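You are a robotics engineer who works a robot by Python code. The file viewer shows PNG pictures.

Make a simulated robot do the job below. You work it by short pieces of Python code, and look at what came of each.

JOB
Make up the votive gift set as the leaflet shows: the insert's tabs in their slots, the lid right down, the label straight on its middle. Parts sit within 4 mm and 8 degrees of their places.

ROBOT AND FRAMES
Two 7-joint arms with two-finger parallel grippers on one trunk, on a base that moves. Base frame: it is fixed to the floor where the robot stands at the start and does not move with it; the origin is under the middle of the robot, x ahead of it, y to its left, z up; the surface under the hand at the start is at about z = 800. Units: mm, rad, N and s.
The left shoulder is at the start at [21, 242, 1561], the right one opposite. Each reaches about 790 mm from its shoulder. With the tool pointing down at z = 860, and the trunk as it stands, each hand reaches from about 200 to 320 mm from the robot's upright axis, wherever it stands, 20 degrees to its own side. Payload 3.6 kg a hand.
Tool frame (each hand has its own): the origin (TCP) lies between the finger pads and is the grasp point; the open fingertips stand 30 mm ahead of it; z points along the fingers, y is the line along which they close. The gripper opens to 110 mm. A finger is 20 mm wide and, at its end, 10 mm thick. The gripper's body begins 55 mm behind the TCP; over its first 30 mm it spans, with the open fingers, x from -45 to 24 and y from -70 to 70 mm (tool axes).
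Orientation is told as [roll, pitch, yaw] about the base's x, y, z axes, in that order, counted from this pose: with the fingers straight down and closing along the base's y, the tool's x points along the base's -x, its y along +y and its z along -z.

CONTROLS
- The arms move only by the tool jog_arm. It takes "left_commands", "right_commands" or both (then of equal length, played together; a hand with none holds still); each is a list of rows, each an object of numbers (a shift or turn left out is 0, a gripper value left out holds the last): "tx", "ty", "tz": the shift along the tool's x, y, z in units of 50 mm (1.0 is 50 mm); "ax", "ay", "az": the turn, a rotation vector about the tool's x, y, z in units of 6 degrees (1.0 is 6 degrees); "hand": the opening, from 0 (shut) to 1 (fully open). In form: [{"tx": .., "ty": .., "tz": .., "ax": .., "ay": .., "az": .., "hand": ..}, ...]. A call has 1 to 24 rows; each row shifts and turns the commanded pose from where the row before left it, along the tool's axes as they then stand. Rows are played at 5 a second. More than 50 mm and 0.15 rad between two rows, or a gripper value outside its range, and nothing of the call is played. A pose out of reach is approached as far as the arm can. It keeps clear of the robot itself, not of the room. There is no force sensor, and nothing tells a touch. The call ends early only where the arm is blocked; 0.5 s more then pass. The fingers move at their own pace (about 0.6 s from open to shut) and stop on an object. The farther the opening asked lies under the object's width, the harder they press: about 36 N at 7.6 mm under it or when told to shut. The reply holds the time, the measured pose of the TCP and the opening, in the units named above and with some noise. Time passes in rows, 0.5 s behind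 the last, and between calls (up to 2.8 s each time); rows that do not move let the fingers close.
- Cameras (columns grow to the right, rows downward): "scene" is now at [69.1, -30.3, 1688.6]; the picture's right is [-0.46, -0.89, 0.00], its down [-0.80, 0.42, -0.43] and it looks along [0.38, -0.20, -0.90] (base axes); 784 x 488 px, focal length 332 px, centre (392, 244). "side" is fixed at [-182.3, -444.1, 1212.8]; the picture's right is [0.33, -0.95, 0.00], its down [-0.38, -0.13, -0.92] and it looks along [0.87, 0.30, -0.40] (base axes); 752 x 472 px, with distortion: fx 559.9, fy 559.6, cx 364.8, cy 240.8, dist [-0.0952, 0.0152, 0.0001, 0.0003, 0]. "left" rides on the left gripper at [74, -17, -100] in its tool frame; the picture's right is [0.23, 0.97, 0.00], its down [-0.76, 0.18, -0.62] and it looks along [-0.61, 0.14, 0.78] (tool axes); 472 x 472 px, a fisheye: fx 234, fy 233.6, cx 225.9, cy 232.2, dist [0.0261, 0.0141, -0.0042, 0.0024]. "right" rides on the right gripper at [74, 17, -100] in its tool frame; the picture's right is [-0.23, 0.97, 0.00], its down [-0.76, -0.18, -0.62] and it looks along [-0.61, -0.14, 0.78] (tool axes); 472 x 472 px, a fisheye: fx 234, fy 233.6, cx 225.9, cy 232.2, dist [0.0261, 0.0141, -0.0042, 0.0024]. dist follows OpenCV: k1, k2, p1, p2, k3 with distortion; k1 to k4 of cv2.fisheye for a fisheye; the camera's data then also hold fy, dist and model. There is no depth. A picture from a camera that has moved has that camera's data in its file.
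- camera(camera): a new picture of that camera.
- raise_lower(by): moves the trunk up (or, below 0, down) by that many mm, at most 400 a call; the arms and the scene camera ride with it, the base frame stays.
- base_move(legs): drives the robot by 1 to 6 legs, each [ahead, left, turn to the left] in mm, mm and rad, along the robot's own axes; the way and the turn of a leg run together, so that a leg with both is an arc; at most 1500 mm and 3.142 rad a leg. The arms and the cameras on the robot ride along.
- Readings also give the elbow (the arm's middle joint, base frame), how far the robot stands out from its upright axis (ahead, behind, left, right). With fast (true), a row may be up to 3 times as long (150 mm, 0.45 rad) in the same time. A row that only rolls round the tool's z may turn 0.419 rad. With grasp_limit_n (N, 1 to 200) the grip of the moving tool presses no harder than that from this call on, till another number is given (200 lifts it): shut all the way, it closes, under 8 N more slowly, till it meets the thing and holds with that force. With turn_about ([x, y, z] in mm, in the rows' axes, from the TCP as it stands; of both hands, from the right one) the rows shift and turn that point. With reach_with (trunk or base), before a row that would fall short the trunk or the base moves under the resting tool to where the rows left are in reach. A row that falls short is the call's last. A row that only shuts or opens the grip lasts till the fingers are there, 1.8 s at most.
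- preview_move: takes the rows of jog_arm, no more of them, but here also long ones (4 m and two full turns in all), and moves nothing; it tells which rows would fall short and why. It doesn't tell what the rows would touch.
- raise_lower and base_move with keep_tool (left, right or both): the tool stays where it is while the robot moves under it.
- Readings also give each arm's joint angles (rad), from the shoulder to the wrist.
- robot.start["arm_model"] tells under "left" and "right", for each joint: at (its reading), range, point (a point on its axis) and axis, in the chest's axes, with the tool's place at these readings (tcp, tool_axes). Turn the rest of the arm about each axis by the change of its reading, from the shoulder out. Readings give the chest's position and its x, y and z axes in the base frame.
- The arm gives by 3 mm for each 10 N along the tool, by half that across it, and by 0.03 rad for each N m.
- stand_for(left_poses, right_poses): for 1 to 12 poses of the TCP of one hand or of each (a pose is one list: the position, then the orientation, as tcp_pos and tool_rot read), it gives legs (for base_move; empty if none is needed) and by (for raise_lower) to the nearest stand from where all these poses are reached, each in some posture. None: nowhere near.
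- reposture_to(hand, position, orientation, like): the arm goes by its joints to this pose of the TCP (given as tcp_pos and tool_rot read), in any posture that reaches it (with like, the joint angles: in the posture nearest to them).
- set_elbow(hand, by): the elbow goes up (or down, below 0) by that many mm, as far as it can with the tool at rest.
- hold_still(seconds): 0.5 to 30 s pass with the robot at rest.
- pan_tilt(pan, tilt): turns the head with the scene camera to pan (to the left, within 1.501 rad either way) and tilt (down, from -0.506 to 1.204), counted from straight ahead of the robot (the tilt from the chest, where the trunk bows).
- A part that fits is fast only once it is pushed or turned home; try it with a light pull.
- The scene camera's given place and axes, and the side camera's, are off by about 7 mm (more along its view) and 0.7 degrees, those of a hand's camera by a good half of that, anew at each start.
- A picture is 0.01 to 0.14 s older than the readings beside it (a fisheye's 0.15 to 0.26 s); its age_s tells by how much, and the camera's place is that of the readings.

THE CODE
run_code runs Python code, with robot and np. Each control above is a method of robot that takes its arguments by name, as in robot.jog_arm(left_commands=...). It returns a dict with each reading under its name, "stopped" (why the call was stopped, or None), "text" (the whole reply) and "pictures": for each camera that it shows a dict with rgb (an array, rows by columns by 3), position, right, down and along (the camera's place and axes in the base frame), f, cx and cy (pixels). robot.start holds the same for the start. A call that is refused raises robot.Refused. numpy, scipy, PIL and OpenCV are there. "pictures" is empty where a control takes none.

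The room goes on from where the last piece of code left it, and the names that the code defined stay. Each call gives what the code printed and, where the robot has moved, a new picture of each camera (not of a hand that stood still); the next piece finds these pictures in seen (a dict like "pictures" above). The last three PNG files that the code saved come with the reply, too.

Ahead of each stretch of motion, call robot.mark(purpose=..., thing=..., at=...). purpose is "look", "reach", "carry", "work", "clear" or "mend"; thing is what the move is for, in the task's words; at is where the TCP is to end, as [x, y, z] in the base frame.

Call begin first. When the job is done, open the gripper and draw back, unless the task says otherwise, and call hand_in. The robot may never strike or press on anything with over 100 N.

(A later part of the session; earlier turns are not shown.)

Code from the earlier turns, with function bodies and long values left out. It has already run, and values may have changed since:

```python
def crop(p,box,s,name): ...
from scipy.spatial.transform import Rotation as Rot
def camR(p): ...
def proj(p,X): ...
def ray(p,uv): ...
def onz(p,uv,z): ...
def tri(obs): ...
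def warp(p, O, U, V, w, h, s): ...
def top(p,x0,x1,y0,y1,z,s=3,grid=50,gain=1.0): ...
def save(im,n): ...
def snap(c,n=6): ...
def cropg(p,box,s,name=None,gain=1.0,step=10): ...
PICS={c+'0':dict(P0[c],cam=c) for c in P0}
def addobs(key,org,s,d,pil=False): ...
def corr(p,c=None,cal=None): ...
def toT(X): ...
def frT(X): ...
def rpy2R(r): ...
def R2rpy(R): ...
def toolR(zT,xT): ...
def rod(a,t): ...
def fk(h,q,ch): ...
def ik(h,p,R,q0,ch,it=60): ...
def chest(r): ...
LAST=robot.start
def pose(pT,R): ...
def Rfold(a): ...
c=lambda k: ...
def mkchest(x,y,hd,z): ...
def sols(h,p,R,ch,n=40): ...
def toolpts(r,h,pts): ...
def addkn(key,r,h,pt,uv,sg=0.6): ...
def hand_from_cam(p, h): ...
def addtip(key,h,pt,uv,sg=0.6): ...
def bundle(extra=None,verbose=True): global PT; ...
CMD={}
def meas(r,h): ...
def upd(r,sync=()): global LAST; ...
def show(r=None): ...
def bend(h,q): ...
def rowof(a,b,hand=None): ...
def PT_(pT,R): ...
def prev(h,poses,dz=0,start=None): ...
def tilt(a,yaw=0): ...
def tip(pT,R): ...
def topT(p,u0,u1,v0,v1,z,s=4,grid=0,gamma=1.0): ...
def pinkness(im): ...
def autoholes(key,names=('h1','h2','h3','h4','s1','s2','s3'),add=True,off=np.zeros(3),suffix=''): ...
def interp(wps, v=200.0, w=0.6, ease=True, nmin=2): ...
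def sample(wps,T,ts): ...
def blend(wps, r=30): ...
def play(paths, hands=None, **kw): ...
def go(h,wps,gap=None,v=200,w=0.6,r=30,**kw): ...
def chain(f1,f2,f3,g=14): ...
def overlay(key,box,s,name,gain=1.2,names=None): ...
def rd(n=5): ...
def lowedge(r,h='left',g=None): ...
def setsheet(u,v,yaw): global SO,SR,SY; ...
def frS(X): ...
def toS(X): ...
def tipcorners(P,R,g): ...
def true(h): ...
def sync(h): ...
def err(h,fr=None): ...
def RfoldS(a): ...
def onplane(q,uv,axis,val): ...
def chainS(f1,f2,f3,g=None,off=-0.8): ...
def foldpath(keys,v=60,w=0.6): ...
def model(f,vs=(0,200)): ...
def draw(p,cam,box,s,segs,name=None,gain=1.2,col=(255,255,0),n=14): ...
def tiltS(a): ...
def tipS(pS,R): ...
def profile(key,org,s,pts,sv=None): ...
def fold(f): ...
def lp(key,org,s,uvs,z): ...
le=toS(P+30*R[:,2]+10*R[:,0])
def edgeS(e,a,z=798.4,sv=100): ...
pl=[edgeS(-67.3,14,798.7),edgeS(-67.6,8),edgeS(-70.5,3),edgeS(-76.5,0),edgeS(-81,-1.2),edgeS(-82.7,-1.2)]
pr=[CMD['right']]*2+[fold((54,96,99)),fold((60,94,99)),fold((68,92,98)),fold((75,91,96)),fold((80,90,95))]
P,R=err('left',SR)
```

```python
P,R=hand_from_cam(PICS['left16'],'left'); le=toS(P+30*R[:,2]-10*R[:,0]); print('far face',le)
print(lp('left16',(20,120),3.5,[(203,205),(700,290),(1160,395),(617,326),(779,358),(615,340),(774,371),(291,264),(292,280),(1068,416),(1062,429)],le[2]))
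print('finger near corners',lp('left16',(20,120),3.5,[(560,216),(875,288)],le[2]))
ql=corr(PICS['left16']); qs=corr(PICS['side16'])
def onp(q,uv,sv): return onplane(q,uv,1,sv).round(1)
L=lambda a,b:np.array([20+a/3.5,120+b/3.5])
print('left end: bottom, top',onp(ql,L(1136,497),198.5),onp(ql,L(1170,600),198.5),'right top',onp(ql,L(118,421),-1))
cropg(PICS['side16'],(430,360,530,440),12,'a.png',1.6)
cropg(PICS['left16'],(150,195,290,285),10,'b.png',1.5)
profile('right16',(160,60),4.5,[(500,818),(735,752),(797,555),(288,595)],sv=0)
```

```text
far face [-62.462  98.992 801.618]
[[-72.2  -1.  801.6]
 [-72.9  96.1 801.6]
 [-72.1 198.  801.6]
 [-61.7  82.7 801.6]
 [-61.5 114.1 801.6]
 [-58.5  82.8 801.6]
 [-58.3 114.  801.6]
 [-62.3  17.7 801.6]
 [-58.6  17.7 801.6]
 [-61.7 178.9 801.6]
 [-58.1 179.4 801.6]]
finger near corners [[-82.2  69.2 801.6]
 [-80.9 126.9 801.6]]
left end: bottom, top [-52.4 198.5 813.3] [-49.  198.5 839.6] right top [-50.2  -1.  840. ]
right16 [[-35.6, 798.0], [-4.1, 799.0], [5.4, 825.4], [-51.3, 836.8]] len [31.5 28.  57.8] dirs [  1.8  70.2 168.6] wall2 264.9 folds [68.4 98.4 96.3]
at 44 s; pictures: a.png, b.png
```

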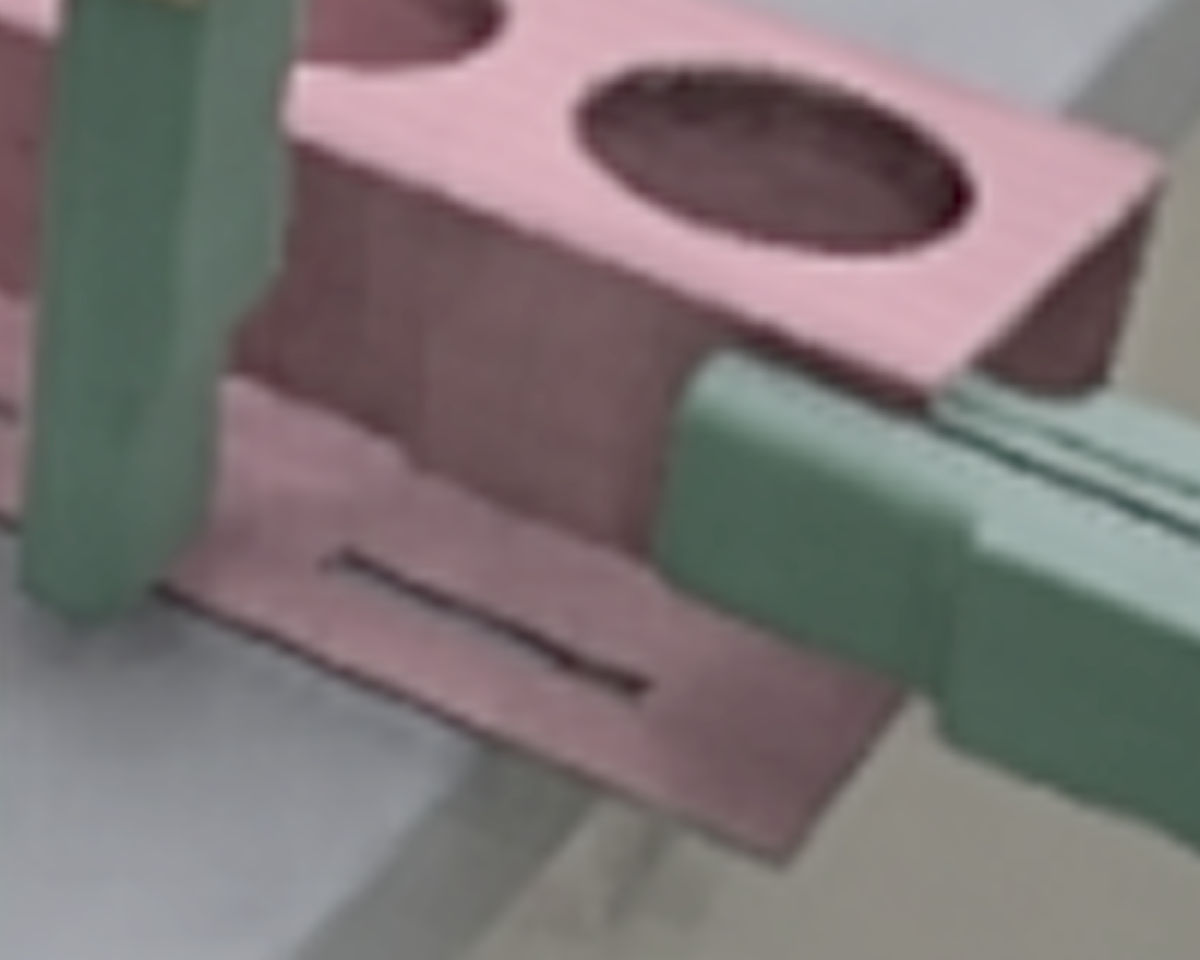

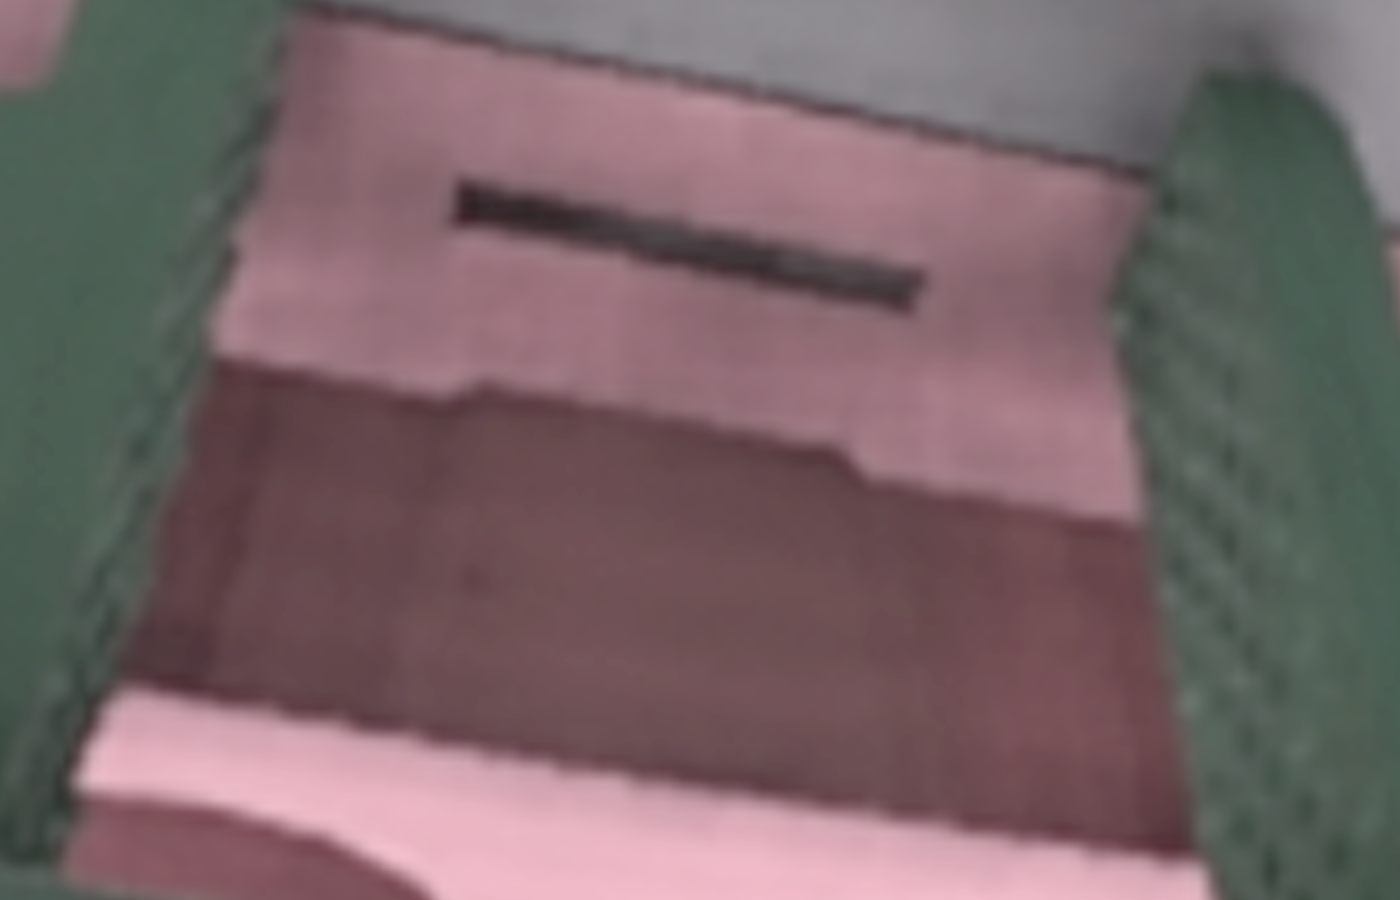

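```python
def nudge(h,d,rot=0,ax=None):
    p,R=CMD[h]; return (p+np.array(d,float)@SR.T, Rot.from_rotvec(-np.radians(rot)*(SR[:,1] if ax is None else ax)).as_matrix()@R)
robot.mark(purpose='work',thing="the insert's tabs (into their slots)",at=nudge('right',[-10,0,-8.5])[0].round().tolist())
play({'right':[nudge('right',[-4,0,-1.2],2),nudge('right',[-8,0,-3],4),nudge('right',[-9.6,0,-4.5],5)]}); show()
def look(n,box=(150,195,290,285)):
    for c_ in ['left','right','side']: PICS[c_+str(n)]=dict(snap(c_,4),cam=c_)
    P,R=err('right',SR); print(toS(P)); P,R=err('left',SR); print(toS(P+30*R[:,2]-10*R[:,0]))
    cropg(PICS['side%d'%n],(430,360,530,440),10,'a.png',1.6)
    cropg(PICS['left%d'%n],(40,160,380,310),4.5,'b.png',1.5)
    cropg(PICS['right%d'%n],(160,90,370,270),5,'c.png',1.2)
look(17)
```

```text
t 44.6 stopped None base [-64.8, -213.0, 0.143] chest [-10.1, -209.9, 1168.2]
left [ 405.9 -209.6  832.7] z [-0.011 -0.001 -1.   ] x [-1.    -0.029  0.011] gap 55.2  err [ 1.6 -0.9  4.5] rot [-0.  -0.6 -0.7] 
    q [1.129, -0.314, -1.414, 1.258, 1.635, -2.094, 1.754] elbow [ 232.   20. 1004.]
right [ 421.4 -319.8  820.3] z [-0.026  1.     0.   ] x [-0.003 -0.     1.   ] gap 0.9  err [1.2 1.1 0.7] rot [ 0.  -0.2 -0.2] 
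    q [-0.342, 0.55, 0.178, 1.738, -1.279, 1.419, -2.272] elbow [ 170. -606.  920.]
right true T [ 420.7 -320.4  820.8] err [0.5 0.4 1.2] rot [ 0.04  0.01 -0.1 ]
[-62.759 -11.756 820.782]
left true T [ 406.8 -210.1  831.7] err [ 2.4 -1.5  3.5] rot [-0.01 -0.63 -0.66]
[-63.041  98.95  801.558]
at 45 s; pictures: scene, right, side, a.png, b.png, c.png
```

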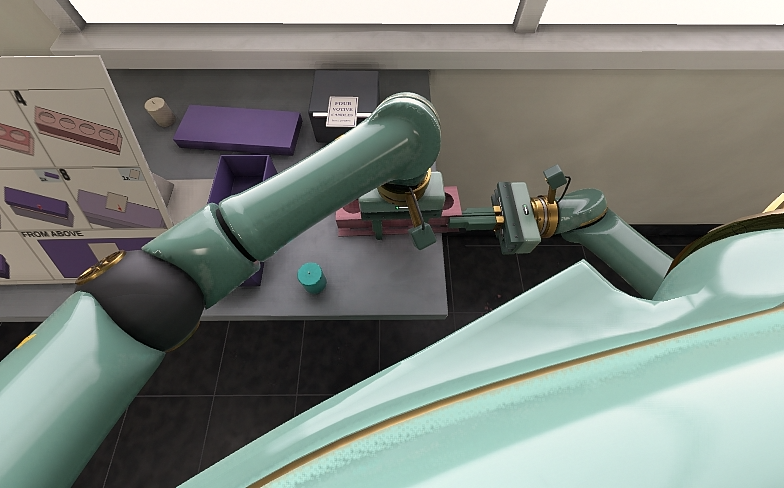

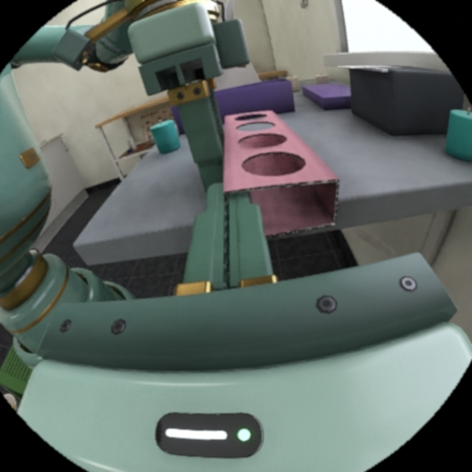

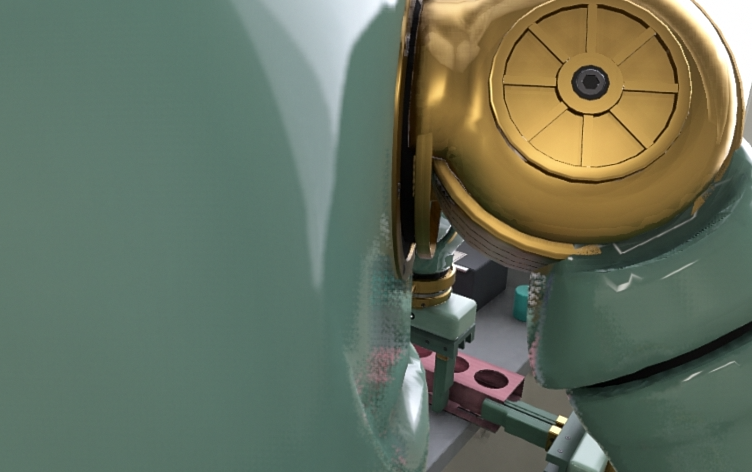

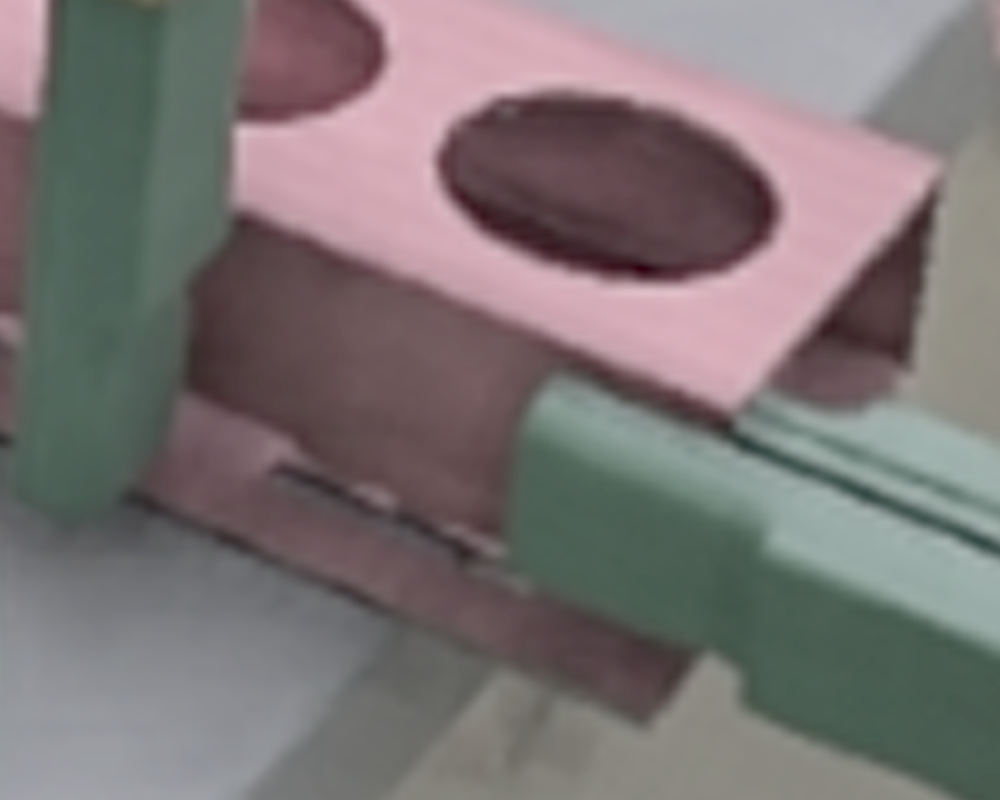

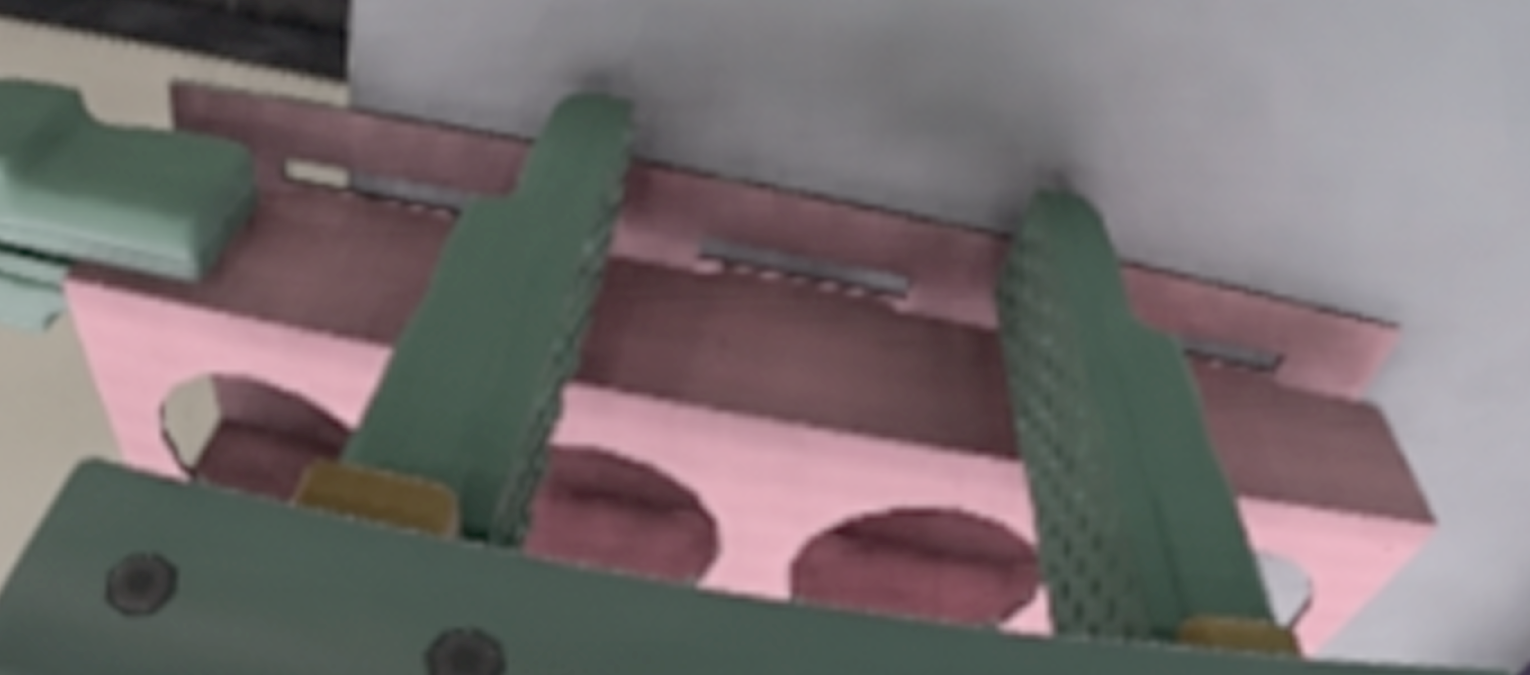

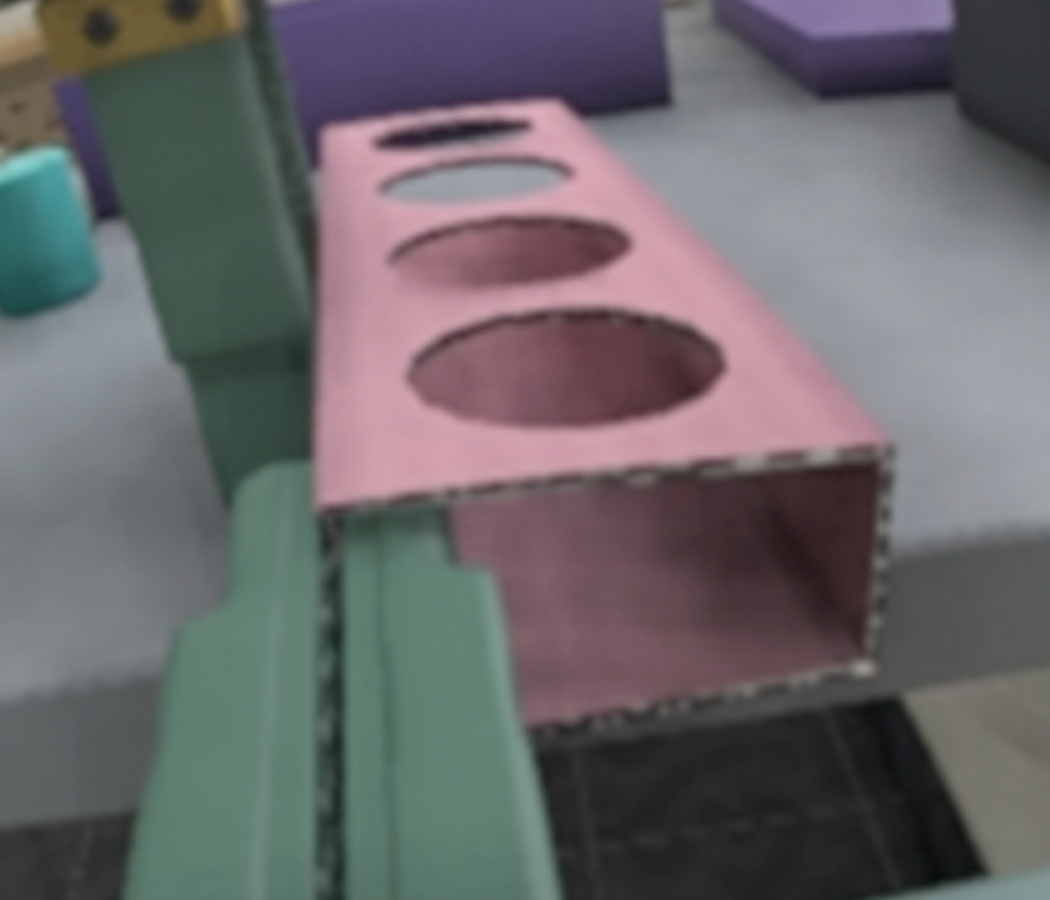

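```python
P,R=hand_from_cam(PICS['left17'],'left'); le=toS(P+30*R[:,2]-10*R[:,0]); ql=corr(PICS['left17'])
print(lp('left17',(40,160),4.5,[(172,82),(1399,326),(700,240),(910,279),(700,257),(907,297),(726,272),(890,304),(650,262),(950,321)],le[2]))
L=lambda a,b:np.array([40+a/4.5,160+b/4.5])
print('cam',toS(ql['position']))
for sv in [198,199]: print('left end: bottom, top',onp(ql,L(1380,406),sv),onp(ql,L(1437,522),sv),'right top',onp(ql,L(64,281),sv-199.5))
print(lp('side17',(430,360),10,[(650,722),(268,478),(279,462),(303,452),(400,497),(250,420)],801.6), toS(corr(PICS['side17'])['position']))
profile('right17',(160,90),5,[(530,737),(868,668),(888,450),(322,510)],sv=0)
```

```text
[[-73.3  -0.9 801.6]
 [-72.7 197.3 801.6]
 [-62.1  82.2 801.6]
 [-62.3 113.8 801.6]
 [-59.1  82.6 801.6]
 [-58.9 114.2 801.6]
 [-57.3  86.9 801.6]
 [-57.1 112.1 801.6]
 [-56.5  75.5 801.6]
 [-56.  121.9 801.6]]
cam [-148.779   82.768  928.79 ]
left end: bottom, top [-60.3 198.  808. ] [-59.8 198.  834.1] right top [-60.4  -1.5 834.5]
left end: bottom, top [-59.5 199.  806.9] [-59.  199.  833.3] right top [-61.4  -0.5 835.6]
[[-74.7  -0.2 801.6]
 [-63.8  50.5 801.6]
 [-60.7  50.8 801.6]
 [-57.6  49.4 801.6]
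 [-58.   37.2 801.6]
 [-56.2  56.8 801.6]] [-516.147 -155.376 1212.242]
right17 [[-46.7, 800.0], [-6.3, 800.9], [-5.2, 829.0], [-63.1, 833.7]] len [40.4 28.1 58.1] dirs [  1.3  87.9 175.4] wall2 270.0 folds [86.6 87.5 94.6]
at 45 s; pictures: none, as the robot has not moved
```

```python
play({'right':[nudge('right',[-0.9,0,-1.5]),nudge('right',[-1.0,0,-3.5]),nudge('right',[-1.0,0,-5.3]),nudge('right',[-1.0,0,-6.8])]}); show(); look(18)
```

```text
t 45.4 stopped None base [-64.8, -213.0, 0.143] chest [-10.6, -209.1, 1168.5]
left [ 405.2 -210.   831.9] z [-0.011 -0.001 -1.   ] x [-0.999 -0.032  0.011] gap 55.2  err [ 0.8 -1.4  3.7] rot [-0.  -0.6 -0.5] 
    q [1.129, -0.314, -1.414, 1.258, 1.634, -2.094, 1.754] elbow [ 232.   20. 1004.]
right [ 420.4 -318.9  816.8] z [-0.024  1.     0.002] x [-0.004 -0.002  1.   ] gap 0.9  err [1.3 2.  4. ] rot [ 0.1 -0.3 -0.4] 
    q [-0.34, 0.546, 0.169, 1.724, -1.279, 1.426, -2.288] elbow [ 171. -604.  924.]
right true T [ 419.3 -319.2  817.9] err [0.2 1.7 5.1] rot [ 0.12 -0.07 -0.18]
[-64.121 -10.454 817.892]
left true T [ 406.6 -207.8  831.3] err [2.3 0.8 3.1] rot [-0.03 -0.59 -0.54]
[-63.204 101.25  801.196]
at 45 s; pictures: scene, right, side, a.png, b.png, c.png
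```

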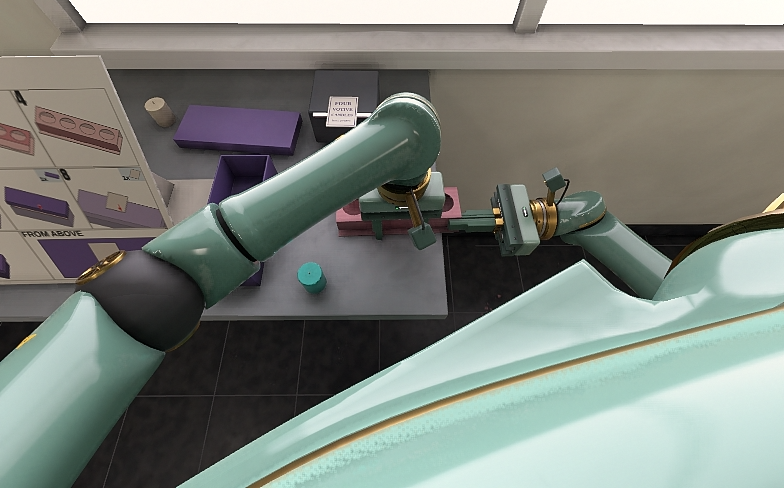

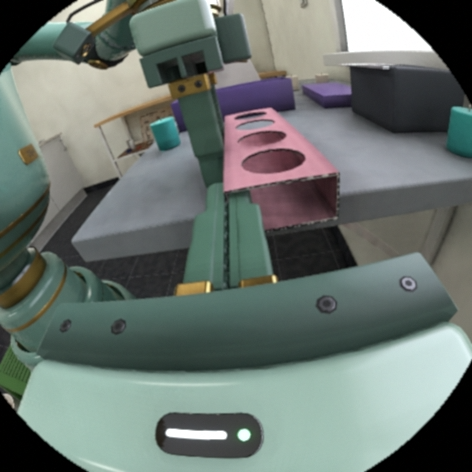

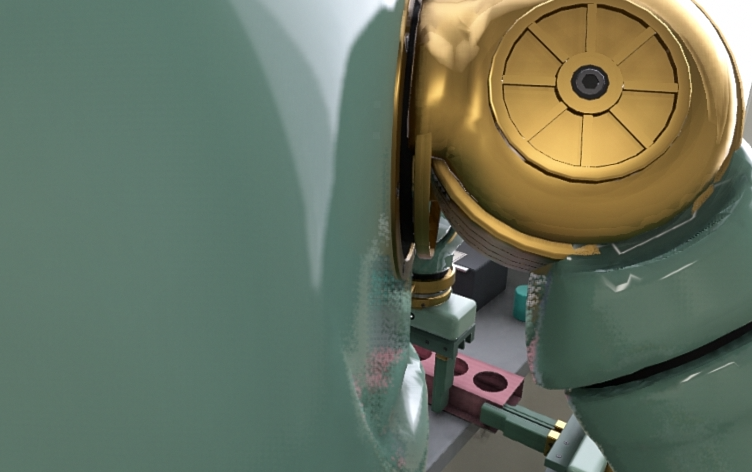

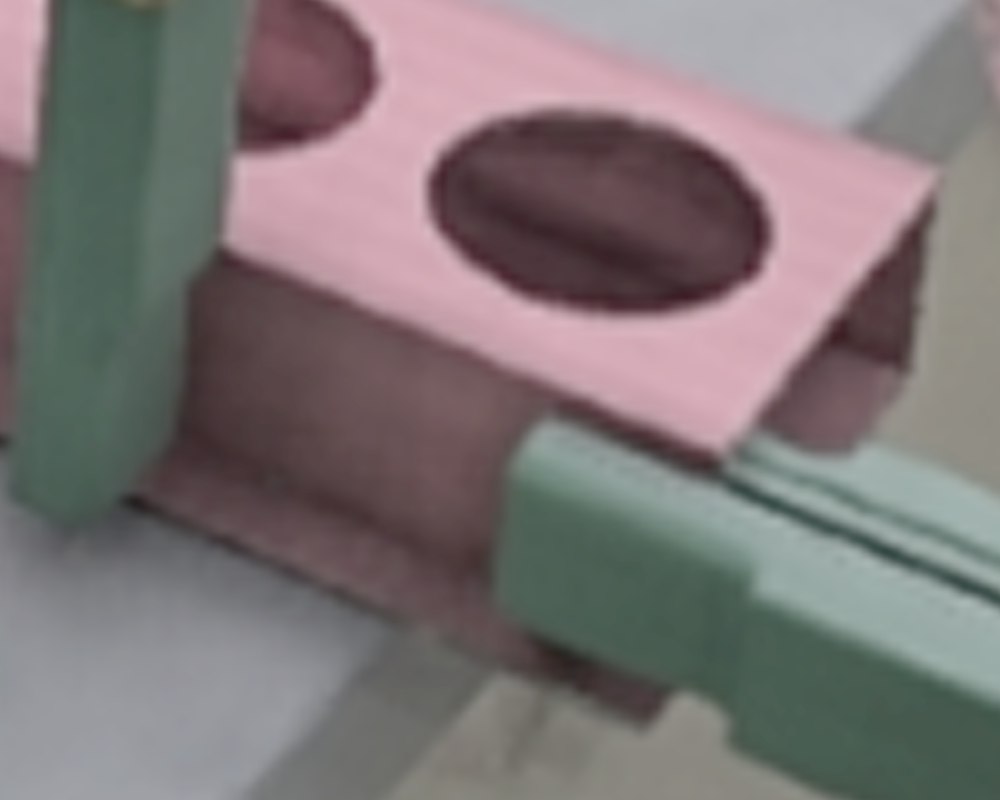

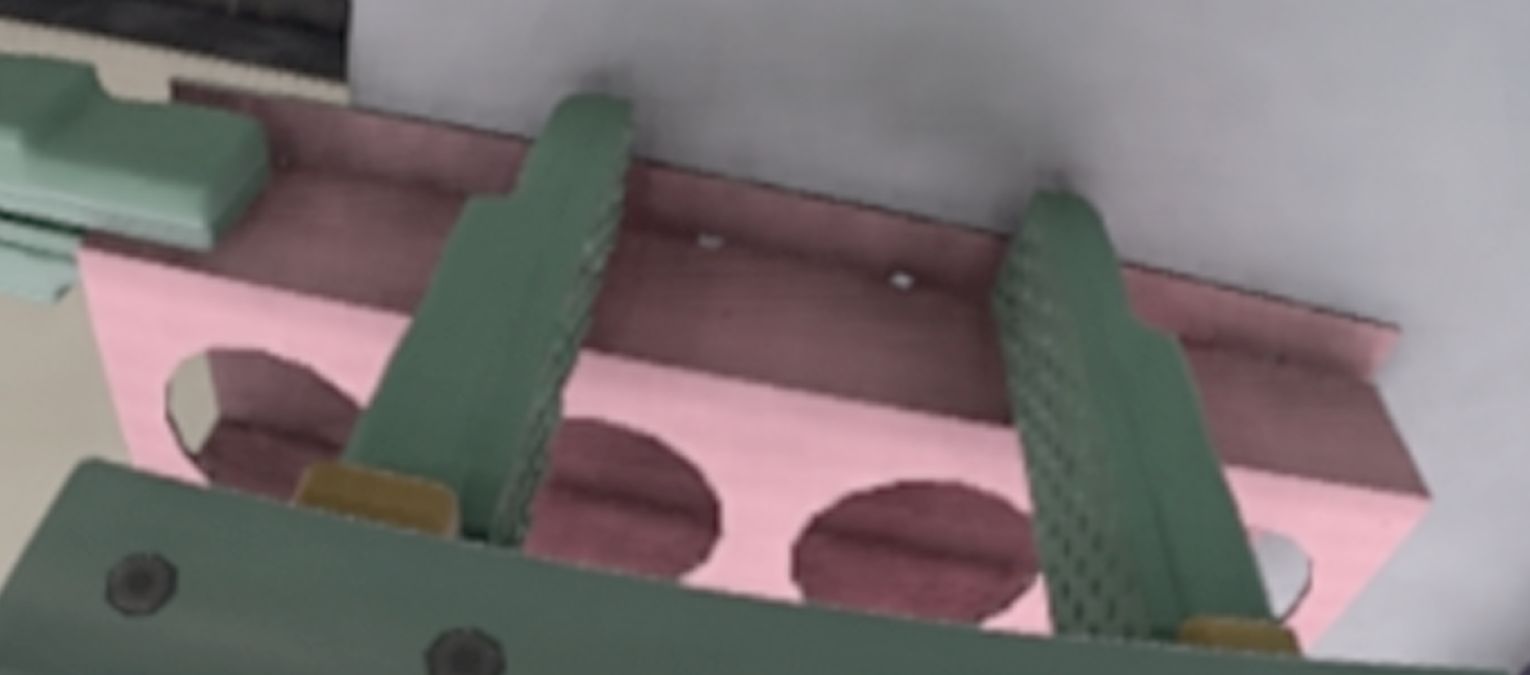

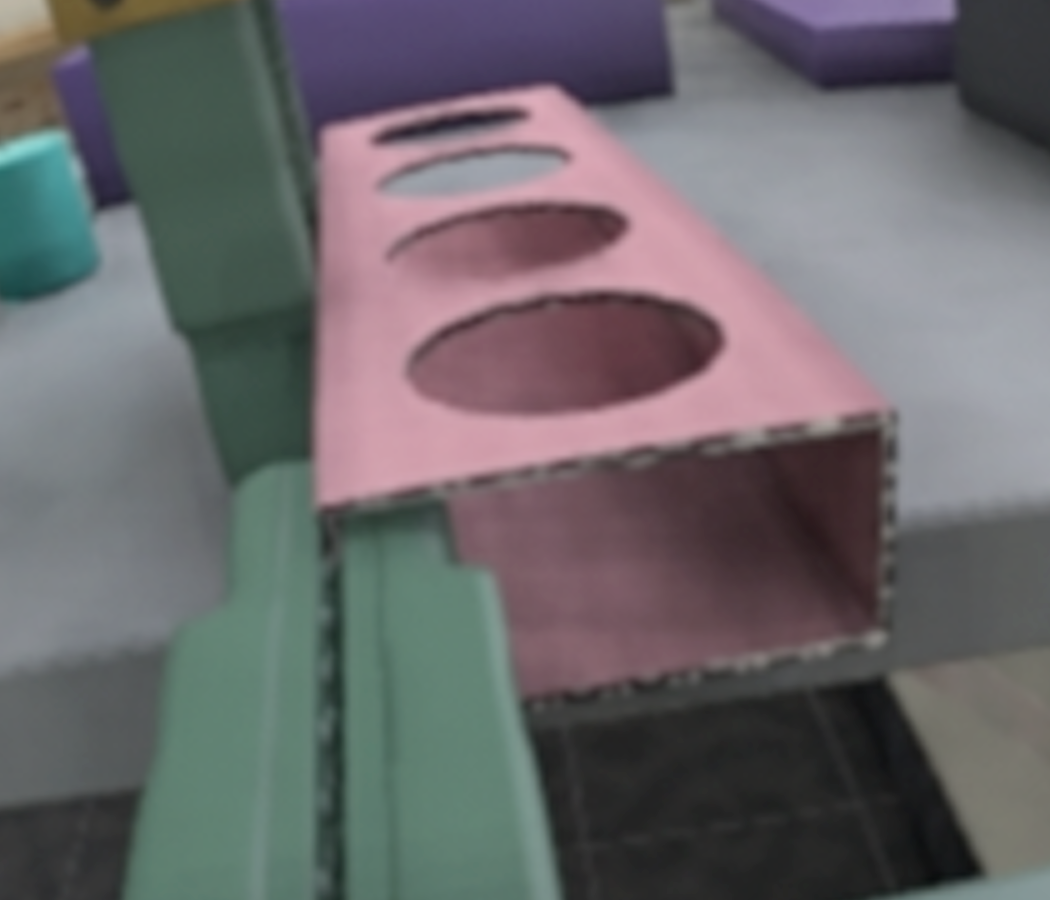

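```python
PICS['left18']=dict(snap('left',12),cam='left')
profile('right18',(160,90),5,[(530,710),(880,640),(892,413),(322,510)],sv=0)
a=np.hstack([cropg(PICS['left%d'%n],(315,220,365,280),12,gain=1.6) for n in (17,18)])
b=np.hstack([cropg(PICS['left%d'%n],(190,200,250,240),10,gain=1.8) for n in (17,18)])
save(np.vstack([a,b]),'a.png')
ql=corr(PICS['left18']); P,R=hand_from_cam(PICS['left18'],'left'); le=toS(P+30*R[:,2]-10*R[:,0])
print(le,lp('left18',(40,160),4.5,[(172,82),(1399,326),(710,234),(710,248),(901,273),(901,287),(1372,378)],le[2]))
for sv in [199.6,200.6]: print('left end: bottom, top',onp(ql,L(1372,378),sv),onp(ql,L(1431,497),sv),'right top',onp(ql,L(77,248),sv-198.2))
```

```text
right18 [[-47.6, 802.2], [-6.9, 802.9], [-6.8, 831.0], [-64.3, 831.5]] len [40.7 28.1 57.5] dirs [  1.1  89.8 179.5] wall2 270.1 folds [88.7 89.8 90.5]
[-63.204 101.25  801.196] [[-73.3   1.4 801.2]
 [-73.1 199.5 801.2]
 [-63.6  85.7 801.2]
 [-61.1  86.1 801.2]
 [-63.2 114.5 801.2]
 [-60.7 115.2 801.2]
 [-61.6 200.9 801.2]]
left end: bottom, top [-62.5 199.6 802.6] [-61.8 199.6 830.1] right top [-63.3   1.4 830.6]
left end: bottom, top [-61.8 200.6 801.5] [-61.1 200.6 829.2] right top [-64.3   2.4 831.7]
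at 45 s; pictures: a.png
```

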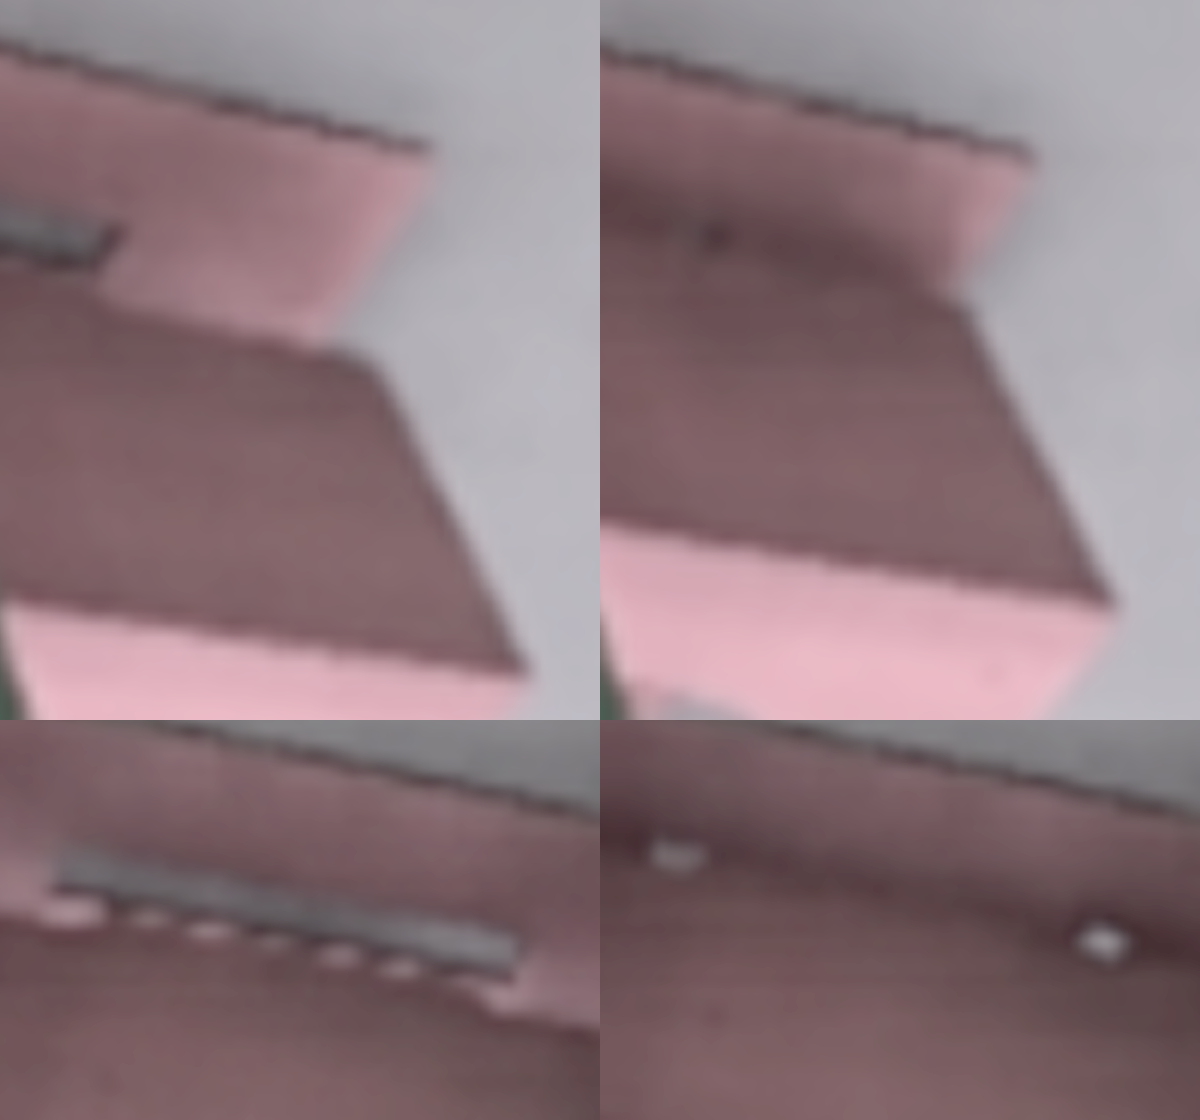

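```python
robot.mark(purpose='clear',thing="the insert's tab wall",at=nudge('right',[0,-50,3])[0].round().tolist())
t=nudge('right',[0,0,2.8])
play({'right':[t,t,t]},{'right':[0,9,9]}); show(); look(19)
profile('right19',(160,90),5,[(530,710),(880,640),(892,413),(322,510)],sv=0)
```

```text
t 46.3 stopped None base [-64.8, -213.0, 0.143] chest [-10.3, -209.2, 1168.4]
left [ 405.2 -210.   831.9] z [-0.013 -0.001 -1.   ] x [-0.999 -0.032  0.013] gap 55.2  err [ 0.8 -1.4  3.7] rot [-0.  -0.5 -0.5] 
    q [1.129, -0.314, -1.414, 1.258, 1.637, -2.094, 1.756] elbow [ 232.   20. 1004.]
right [ 420.9 -319.4  815.5] z [-0.028  1.     0.001] x [-0.002 -0.001  1.   ] gap 9.6  err [ 1.7  1.6 -0.1] rot [ 0.1 -0.1 -0.1] 
    q [-0.337, 0.548, 0.168, 1.721, -1.279, 1.426, -2.288] elbow [ 172. -600.  920.]
right true T [ 420.2 -318.9  816.1] err [1.1 2.  0.5] rot [ 0.09  0.04 -0.12]
[-63.228 -10.165 816.065]
left true T [ 406.6 -207.8  831.3] err [2.3 0.8 3.1] rot [-0.03 -0.52 -0.49]
[-63.265 101.266 801.19 ]
right19 [[-46.8, 800.6], [-6.2, 801.3], [-6.1, 829.3], [-63.4, 829.8]] len [40.6 28.  57.3] dirs [  1.   89.7 179.5] wall2 270.0 folds [88.7 89.8 90.5]
at 46 s; pictures: scene, right, side, a.png, b.png, c.png
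```

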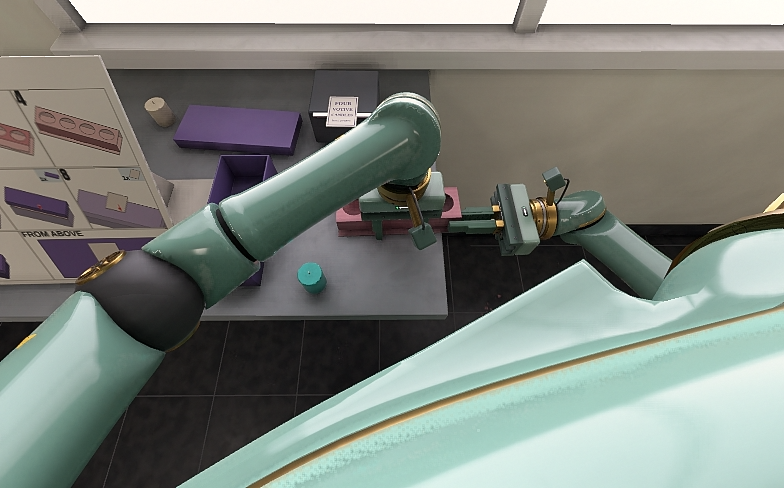

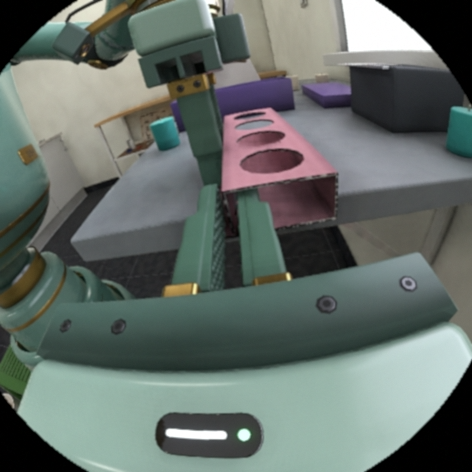

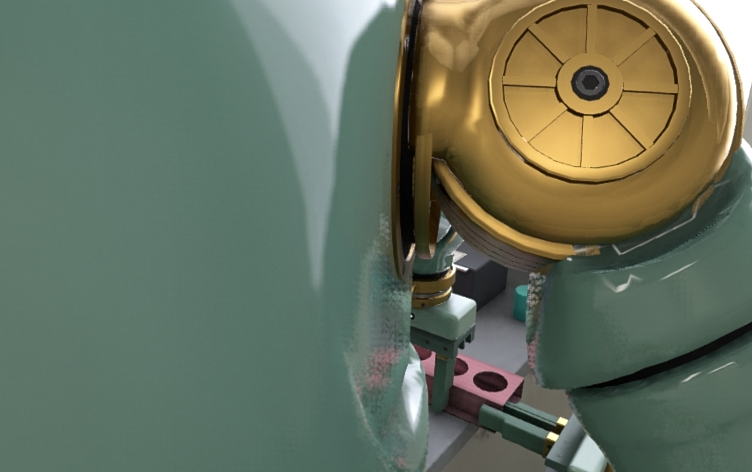

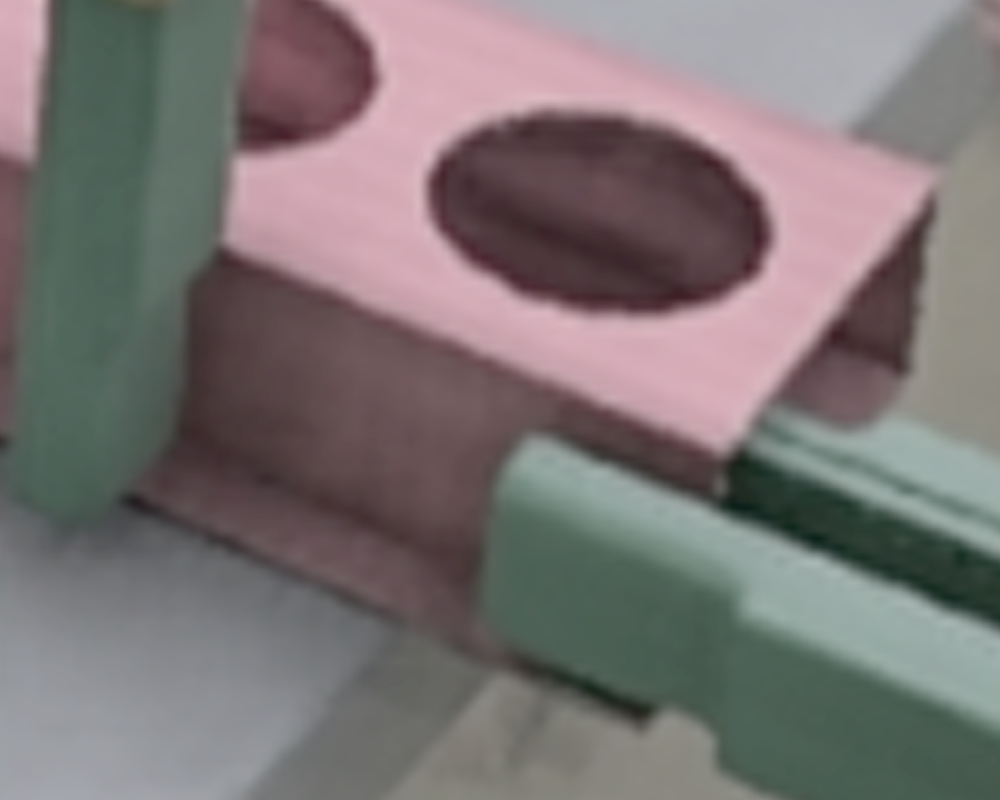

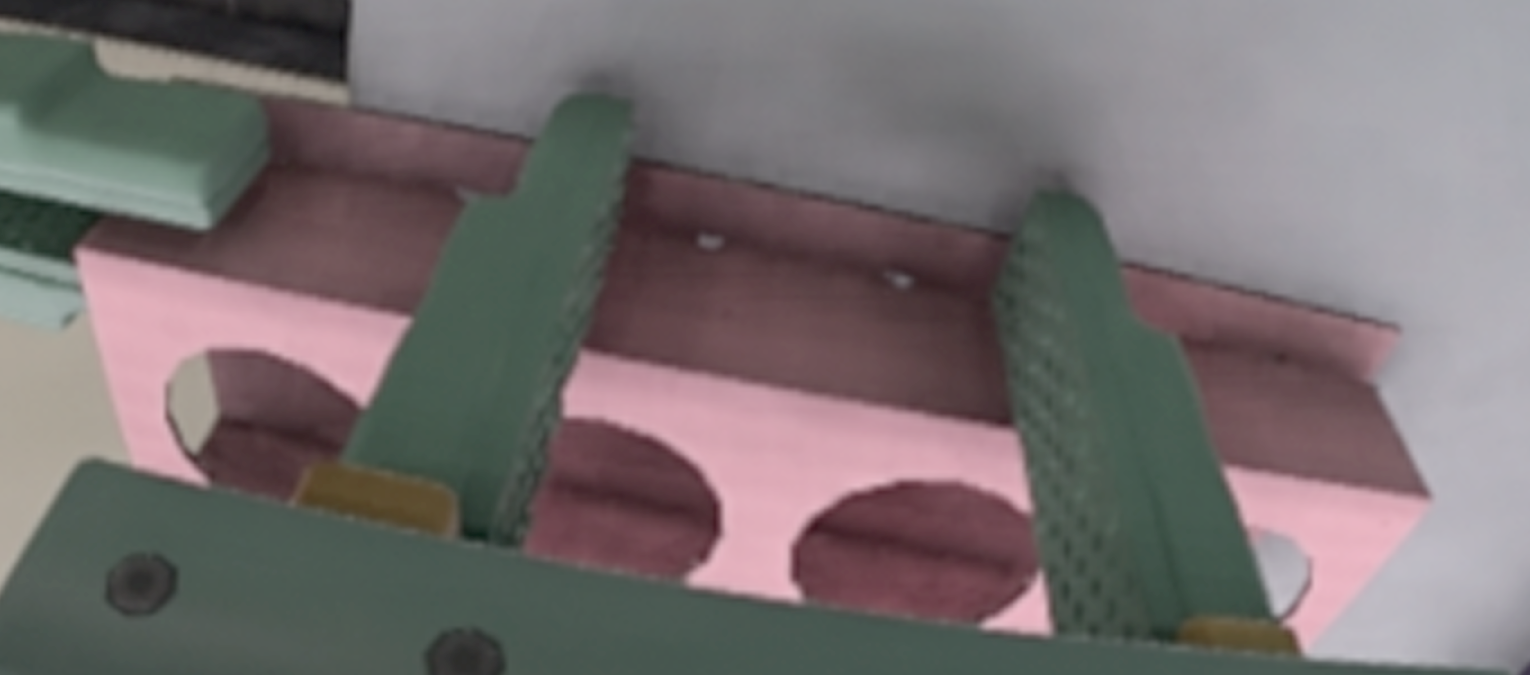

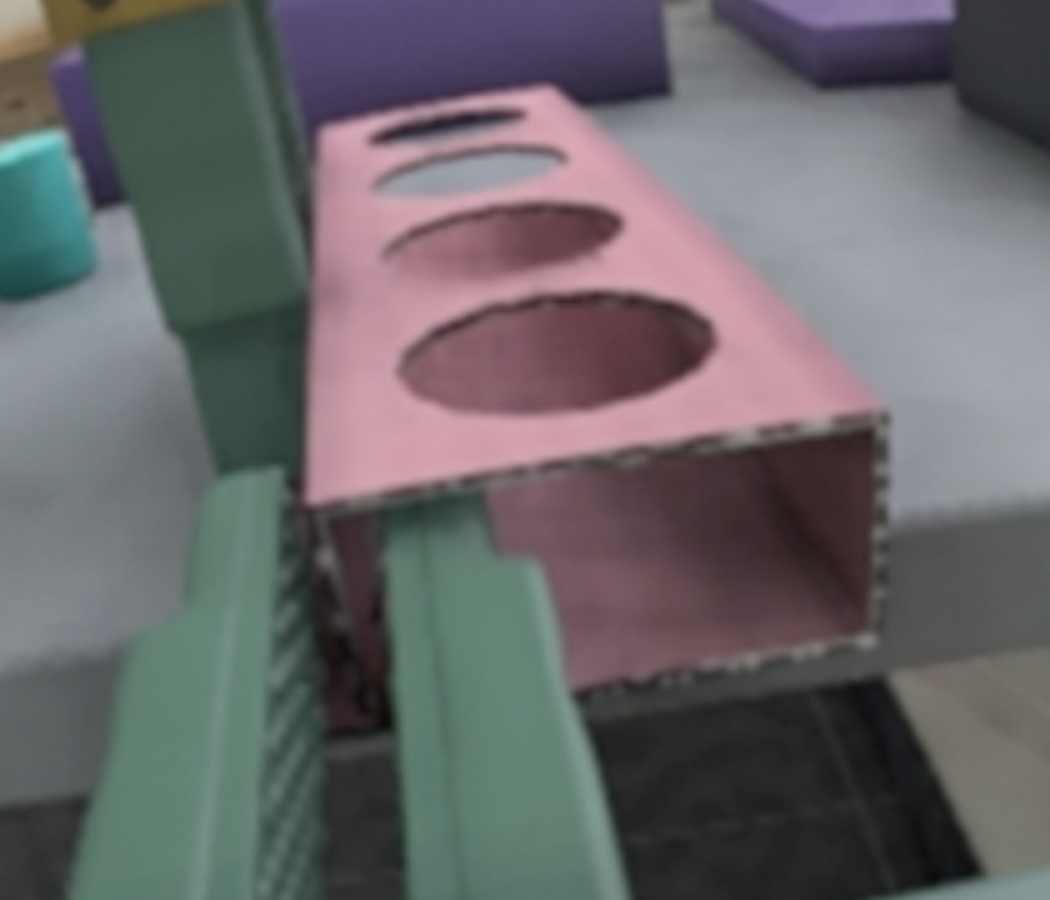

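```python
ch=chest(LAST)
def down(yawx,lean=0):
    # tool down, tool x (camera side) at T-angle yawx ; lean>0 tips the hand's top toward the camera side
    x=np.array([np.cos(np.radians(yawx)),np.sin(np.radians(yawx)),0]); l=np.radians(lean)
    return toolR(-np.cos(l)*np.array([0,0,1.])-np.sin(l)*x, np.cos(l)*x-np.sin(l)*np.array([0,0,1.]))
def listsol(h,pT,R,ch,n=30):
    ss=sols(h,frT(pT),R,ch,n); out=[]
    for q in sorted(ss,key=lambda q:(np.sign(q[5]),q[2])):
        if out and np.abs(q-out[-1]).max()<0.45: continue
        out.append(q); print('   ',q.round(2),toT(fk(h,q,ch)[2][3]).round(0),bend(h,q).round())
print('shoulders',toT(fk('right',LAST['right_joint angles'],ch)[2][1]).round(),toT(fk('left',LAST['left_joint angles'],ch)[2][1]).round())
for nm,p,R in [('ins -u',[446,-207,845],down(180)),('ins +u',[446,-207,845],down(0)),('box -v',[422,45,845],down(-90)),('box -v hi',[422,45,915],down(-90)),('box -v lean',[422,45,915],down(-90,15))]:
    print(nm); listsol('right',p,R,ch)
# wrist shape
ims=[]
for key,h,qq in [('scene3','left',[0.562,-0.154,-1.051,2.023,0.709,-2.269,1.403]),('scene3','right',[0.213,1.141,-0.639,1.25,-0.471,1.482,2.019])]:
    P,R,pts,axs=fk(h,qq,ch); W=pts[5]
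    segs=[(W,W+100*axs[5]),(pts[3],W),(W,P)]
    ims.append(segs)
draw(PICS['scene3'],'scene',(130,80,784,420),2.2,ims[0]+ims[1],'a.png',n=11)
P,R,pts,axs=fk('right',LAST['right_joint angles'],ch); W=pts[5]; s1=[(W,W+100*axs[5]),(pts[3],W),(W,P)]
P,R,pts,axs=fk('left',LAST['left_joint angles'],ch); W=pts[5]; s1+=[(W,W+100*axs[5]),(pts[3],W),(W,P)]
draw(snap('scene',2),'scene',(60,60,714,400),2.2,s1,'b.png',n=11)
```

```text
shoulders [ 186. -407. 1165.] [ -35.   23. 1165.]
ins -u
    [ 1.42  0.81 -1.65  2.09  1.74 -1.7   2.3 ] [ 479. -489. 1090.] 81.0
    [ 0.95  0.75 -1.09  2.09  1.79 -2.17  2.39] [ 438. -494. 1000.] 100.0
    [ 1.03  0.77 -1.19  2.09 -2.77  2.07 -2.18] [ 447. -496. 1017.] 96.0
    [ 0.62  0.52 -0.65  2.09  2.68  2.78 -2.98] [ 377. -465.  923.] 117.0
ins +u
    [ 1.    0.76 -1.15  2.09  1.79 -2.11 -0.77] [ 443. -495. 1010.] 98.0
    [ 0.67  0.57 -0.73  2.09  1.92 -2.63 -0.61] [ 390. -474.  937.] 114.0
    [ 1.86  0.7  -2.19  2.09 -2.11  1.24  1.54] [ 496. -452. 1181.] 61.0
    [ 1.34  0.82 -1.55  2.09 -2.49  1.77  1.21] [ 474. -492. 1075.] 84.0
    [ 0.66  0.56 -0.71  2.09  2.84  2.66  0.32] [ 387. -472.  934.] 114.0
box -v
    [ 1.65 -0.05 -1.9   1.21  2.02 -1.47  0.6 ] [ 441. -228. 1128.] 71.0
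    [ 1.26 -0.03 -1.31  1.21  1.7  -2.01  0.74] [ 417. -244. 1030.] 94.0
    [ 0.85 -0.33 -0.59  1.21  1.17 -2.54  0.63] [ 313. -212.  956.] 112.0
    [ 1.75 -0.09 -2.06  1.22 -1.75  1.32  2.93] [ 436. -218. 1156.] 64.0
    [ 1.32 -0.02 -1.39  1.21 -2.65  1.93  2.61] [ 424. -244. 1043.] 91.0
    [ 0.81 -0.38 -0.51  1.21  2.15  2.55  1.66] [ 298. -204.  955.] 112.0
box -v hi
    [ 1.38 -0.02 -1.27  1.3   1.91 -2.18  0.89] [ 433. -242. 1066.] 100.0
    [ 1.08 -0.2  -0.81  1.3   1.8  -2.77  1.09] [ 372. -219.  997.] 117.0
    [ 2.22 -0.33 -2.55  1.3  -0.78  0.98  2.72] [ 371. -181. 1280.] 48.0
    [ 1.4  -0.01 -1.31  1.3  -2.71  2.14  2.54] [ 436. -242. 1071.] 99.0
    [ 1.09 -0.19 -0.83  1.3   2.56  2.74  1.84] [ 375. -221.  999.] 116.0
box -v lean
    [ 1.43  0.16 -1.4   1.54  1.72 -1.71  0.76] [ 463. -290. 1076.] 82.0
    [ 1.01 -0.04 -0.84  1.54  1.54 -2.32  0.8 ] [ 388. -263.  974.] 105.0
    [ 1.21  0.09 -1.11  1.54 -2.84  2.01  2.6 ] [ 434. -283. 1020.] 94.0
    [ 0.97 -0.09 -0.77  1.54  2.84  2.39  2.13] [ 375. -257.  965.] 107.0
    [ 0.76 -0.38 -0.42  1.54  2.1   2.68  1.51] [ 290. -211.  944.] 115.0
at 46 s; pictures: a.png, b.png
```

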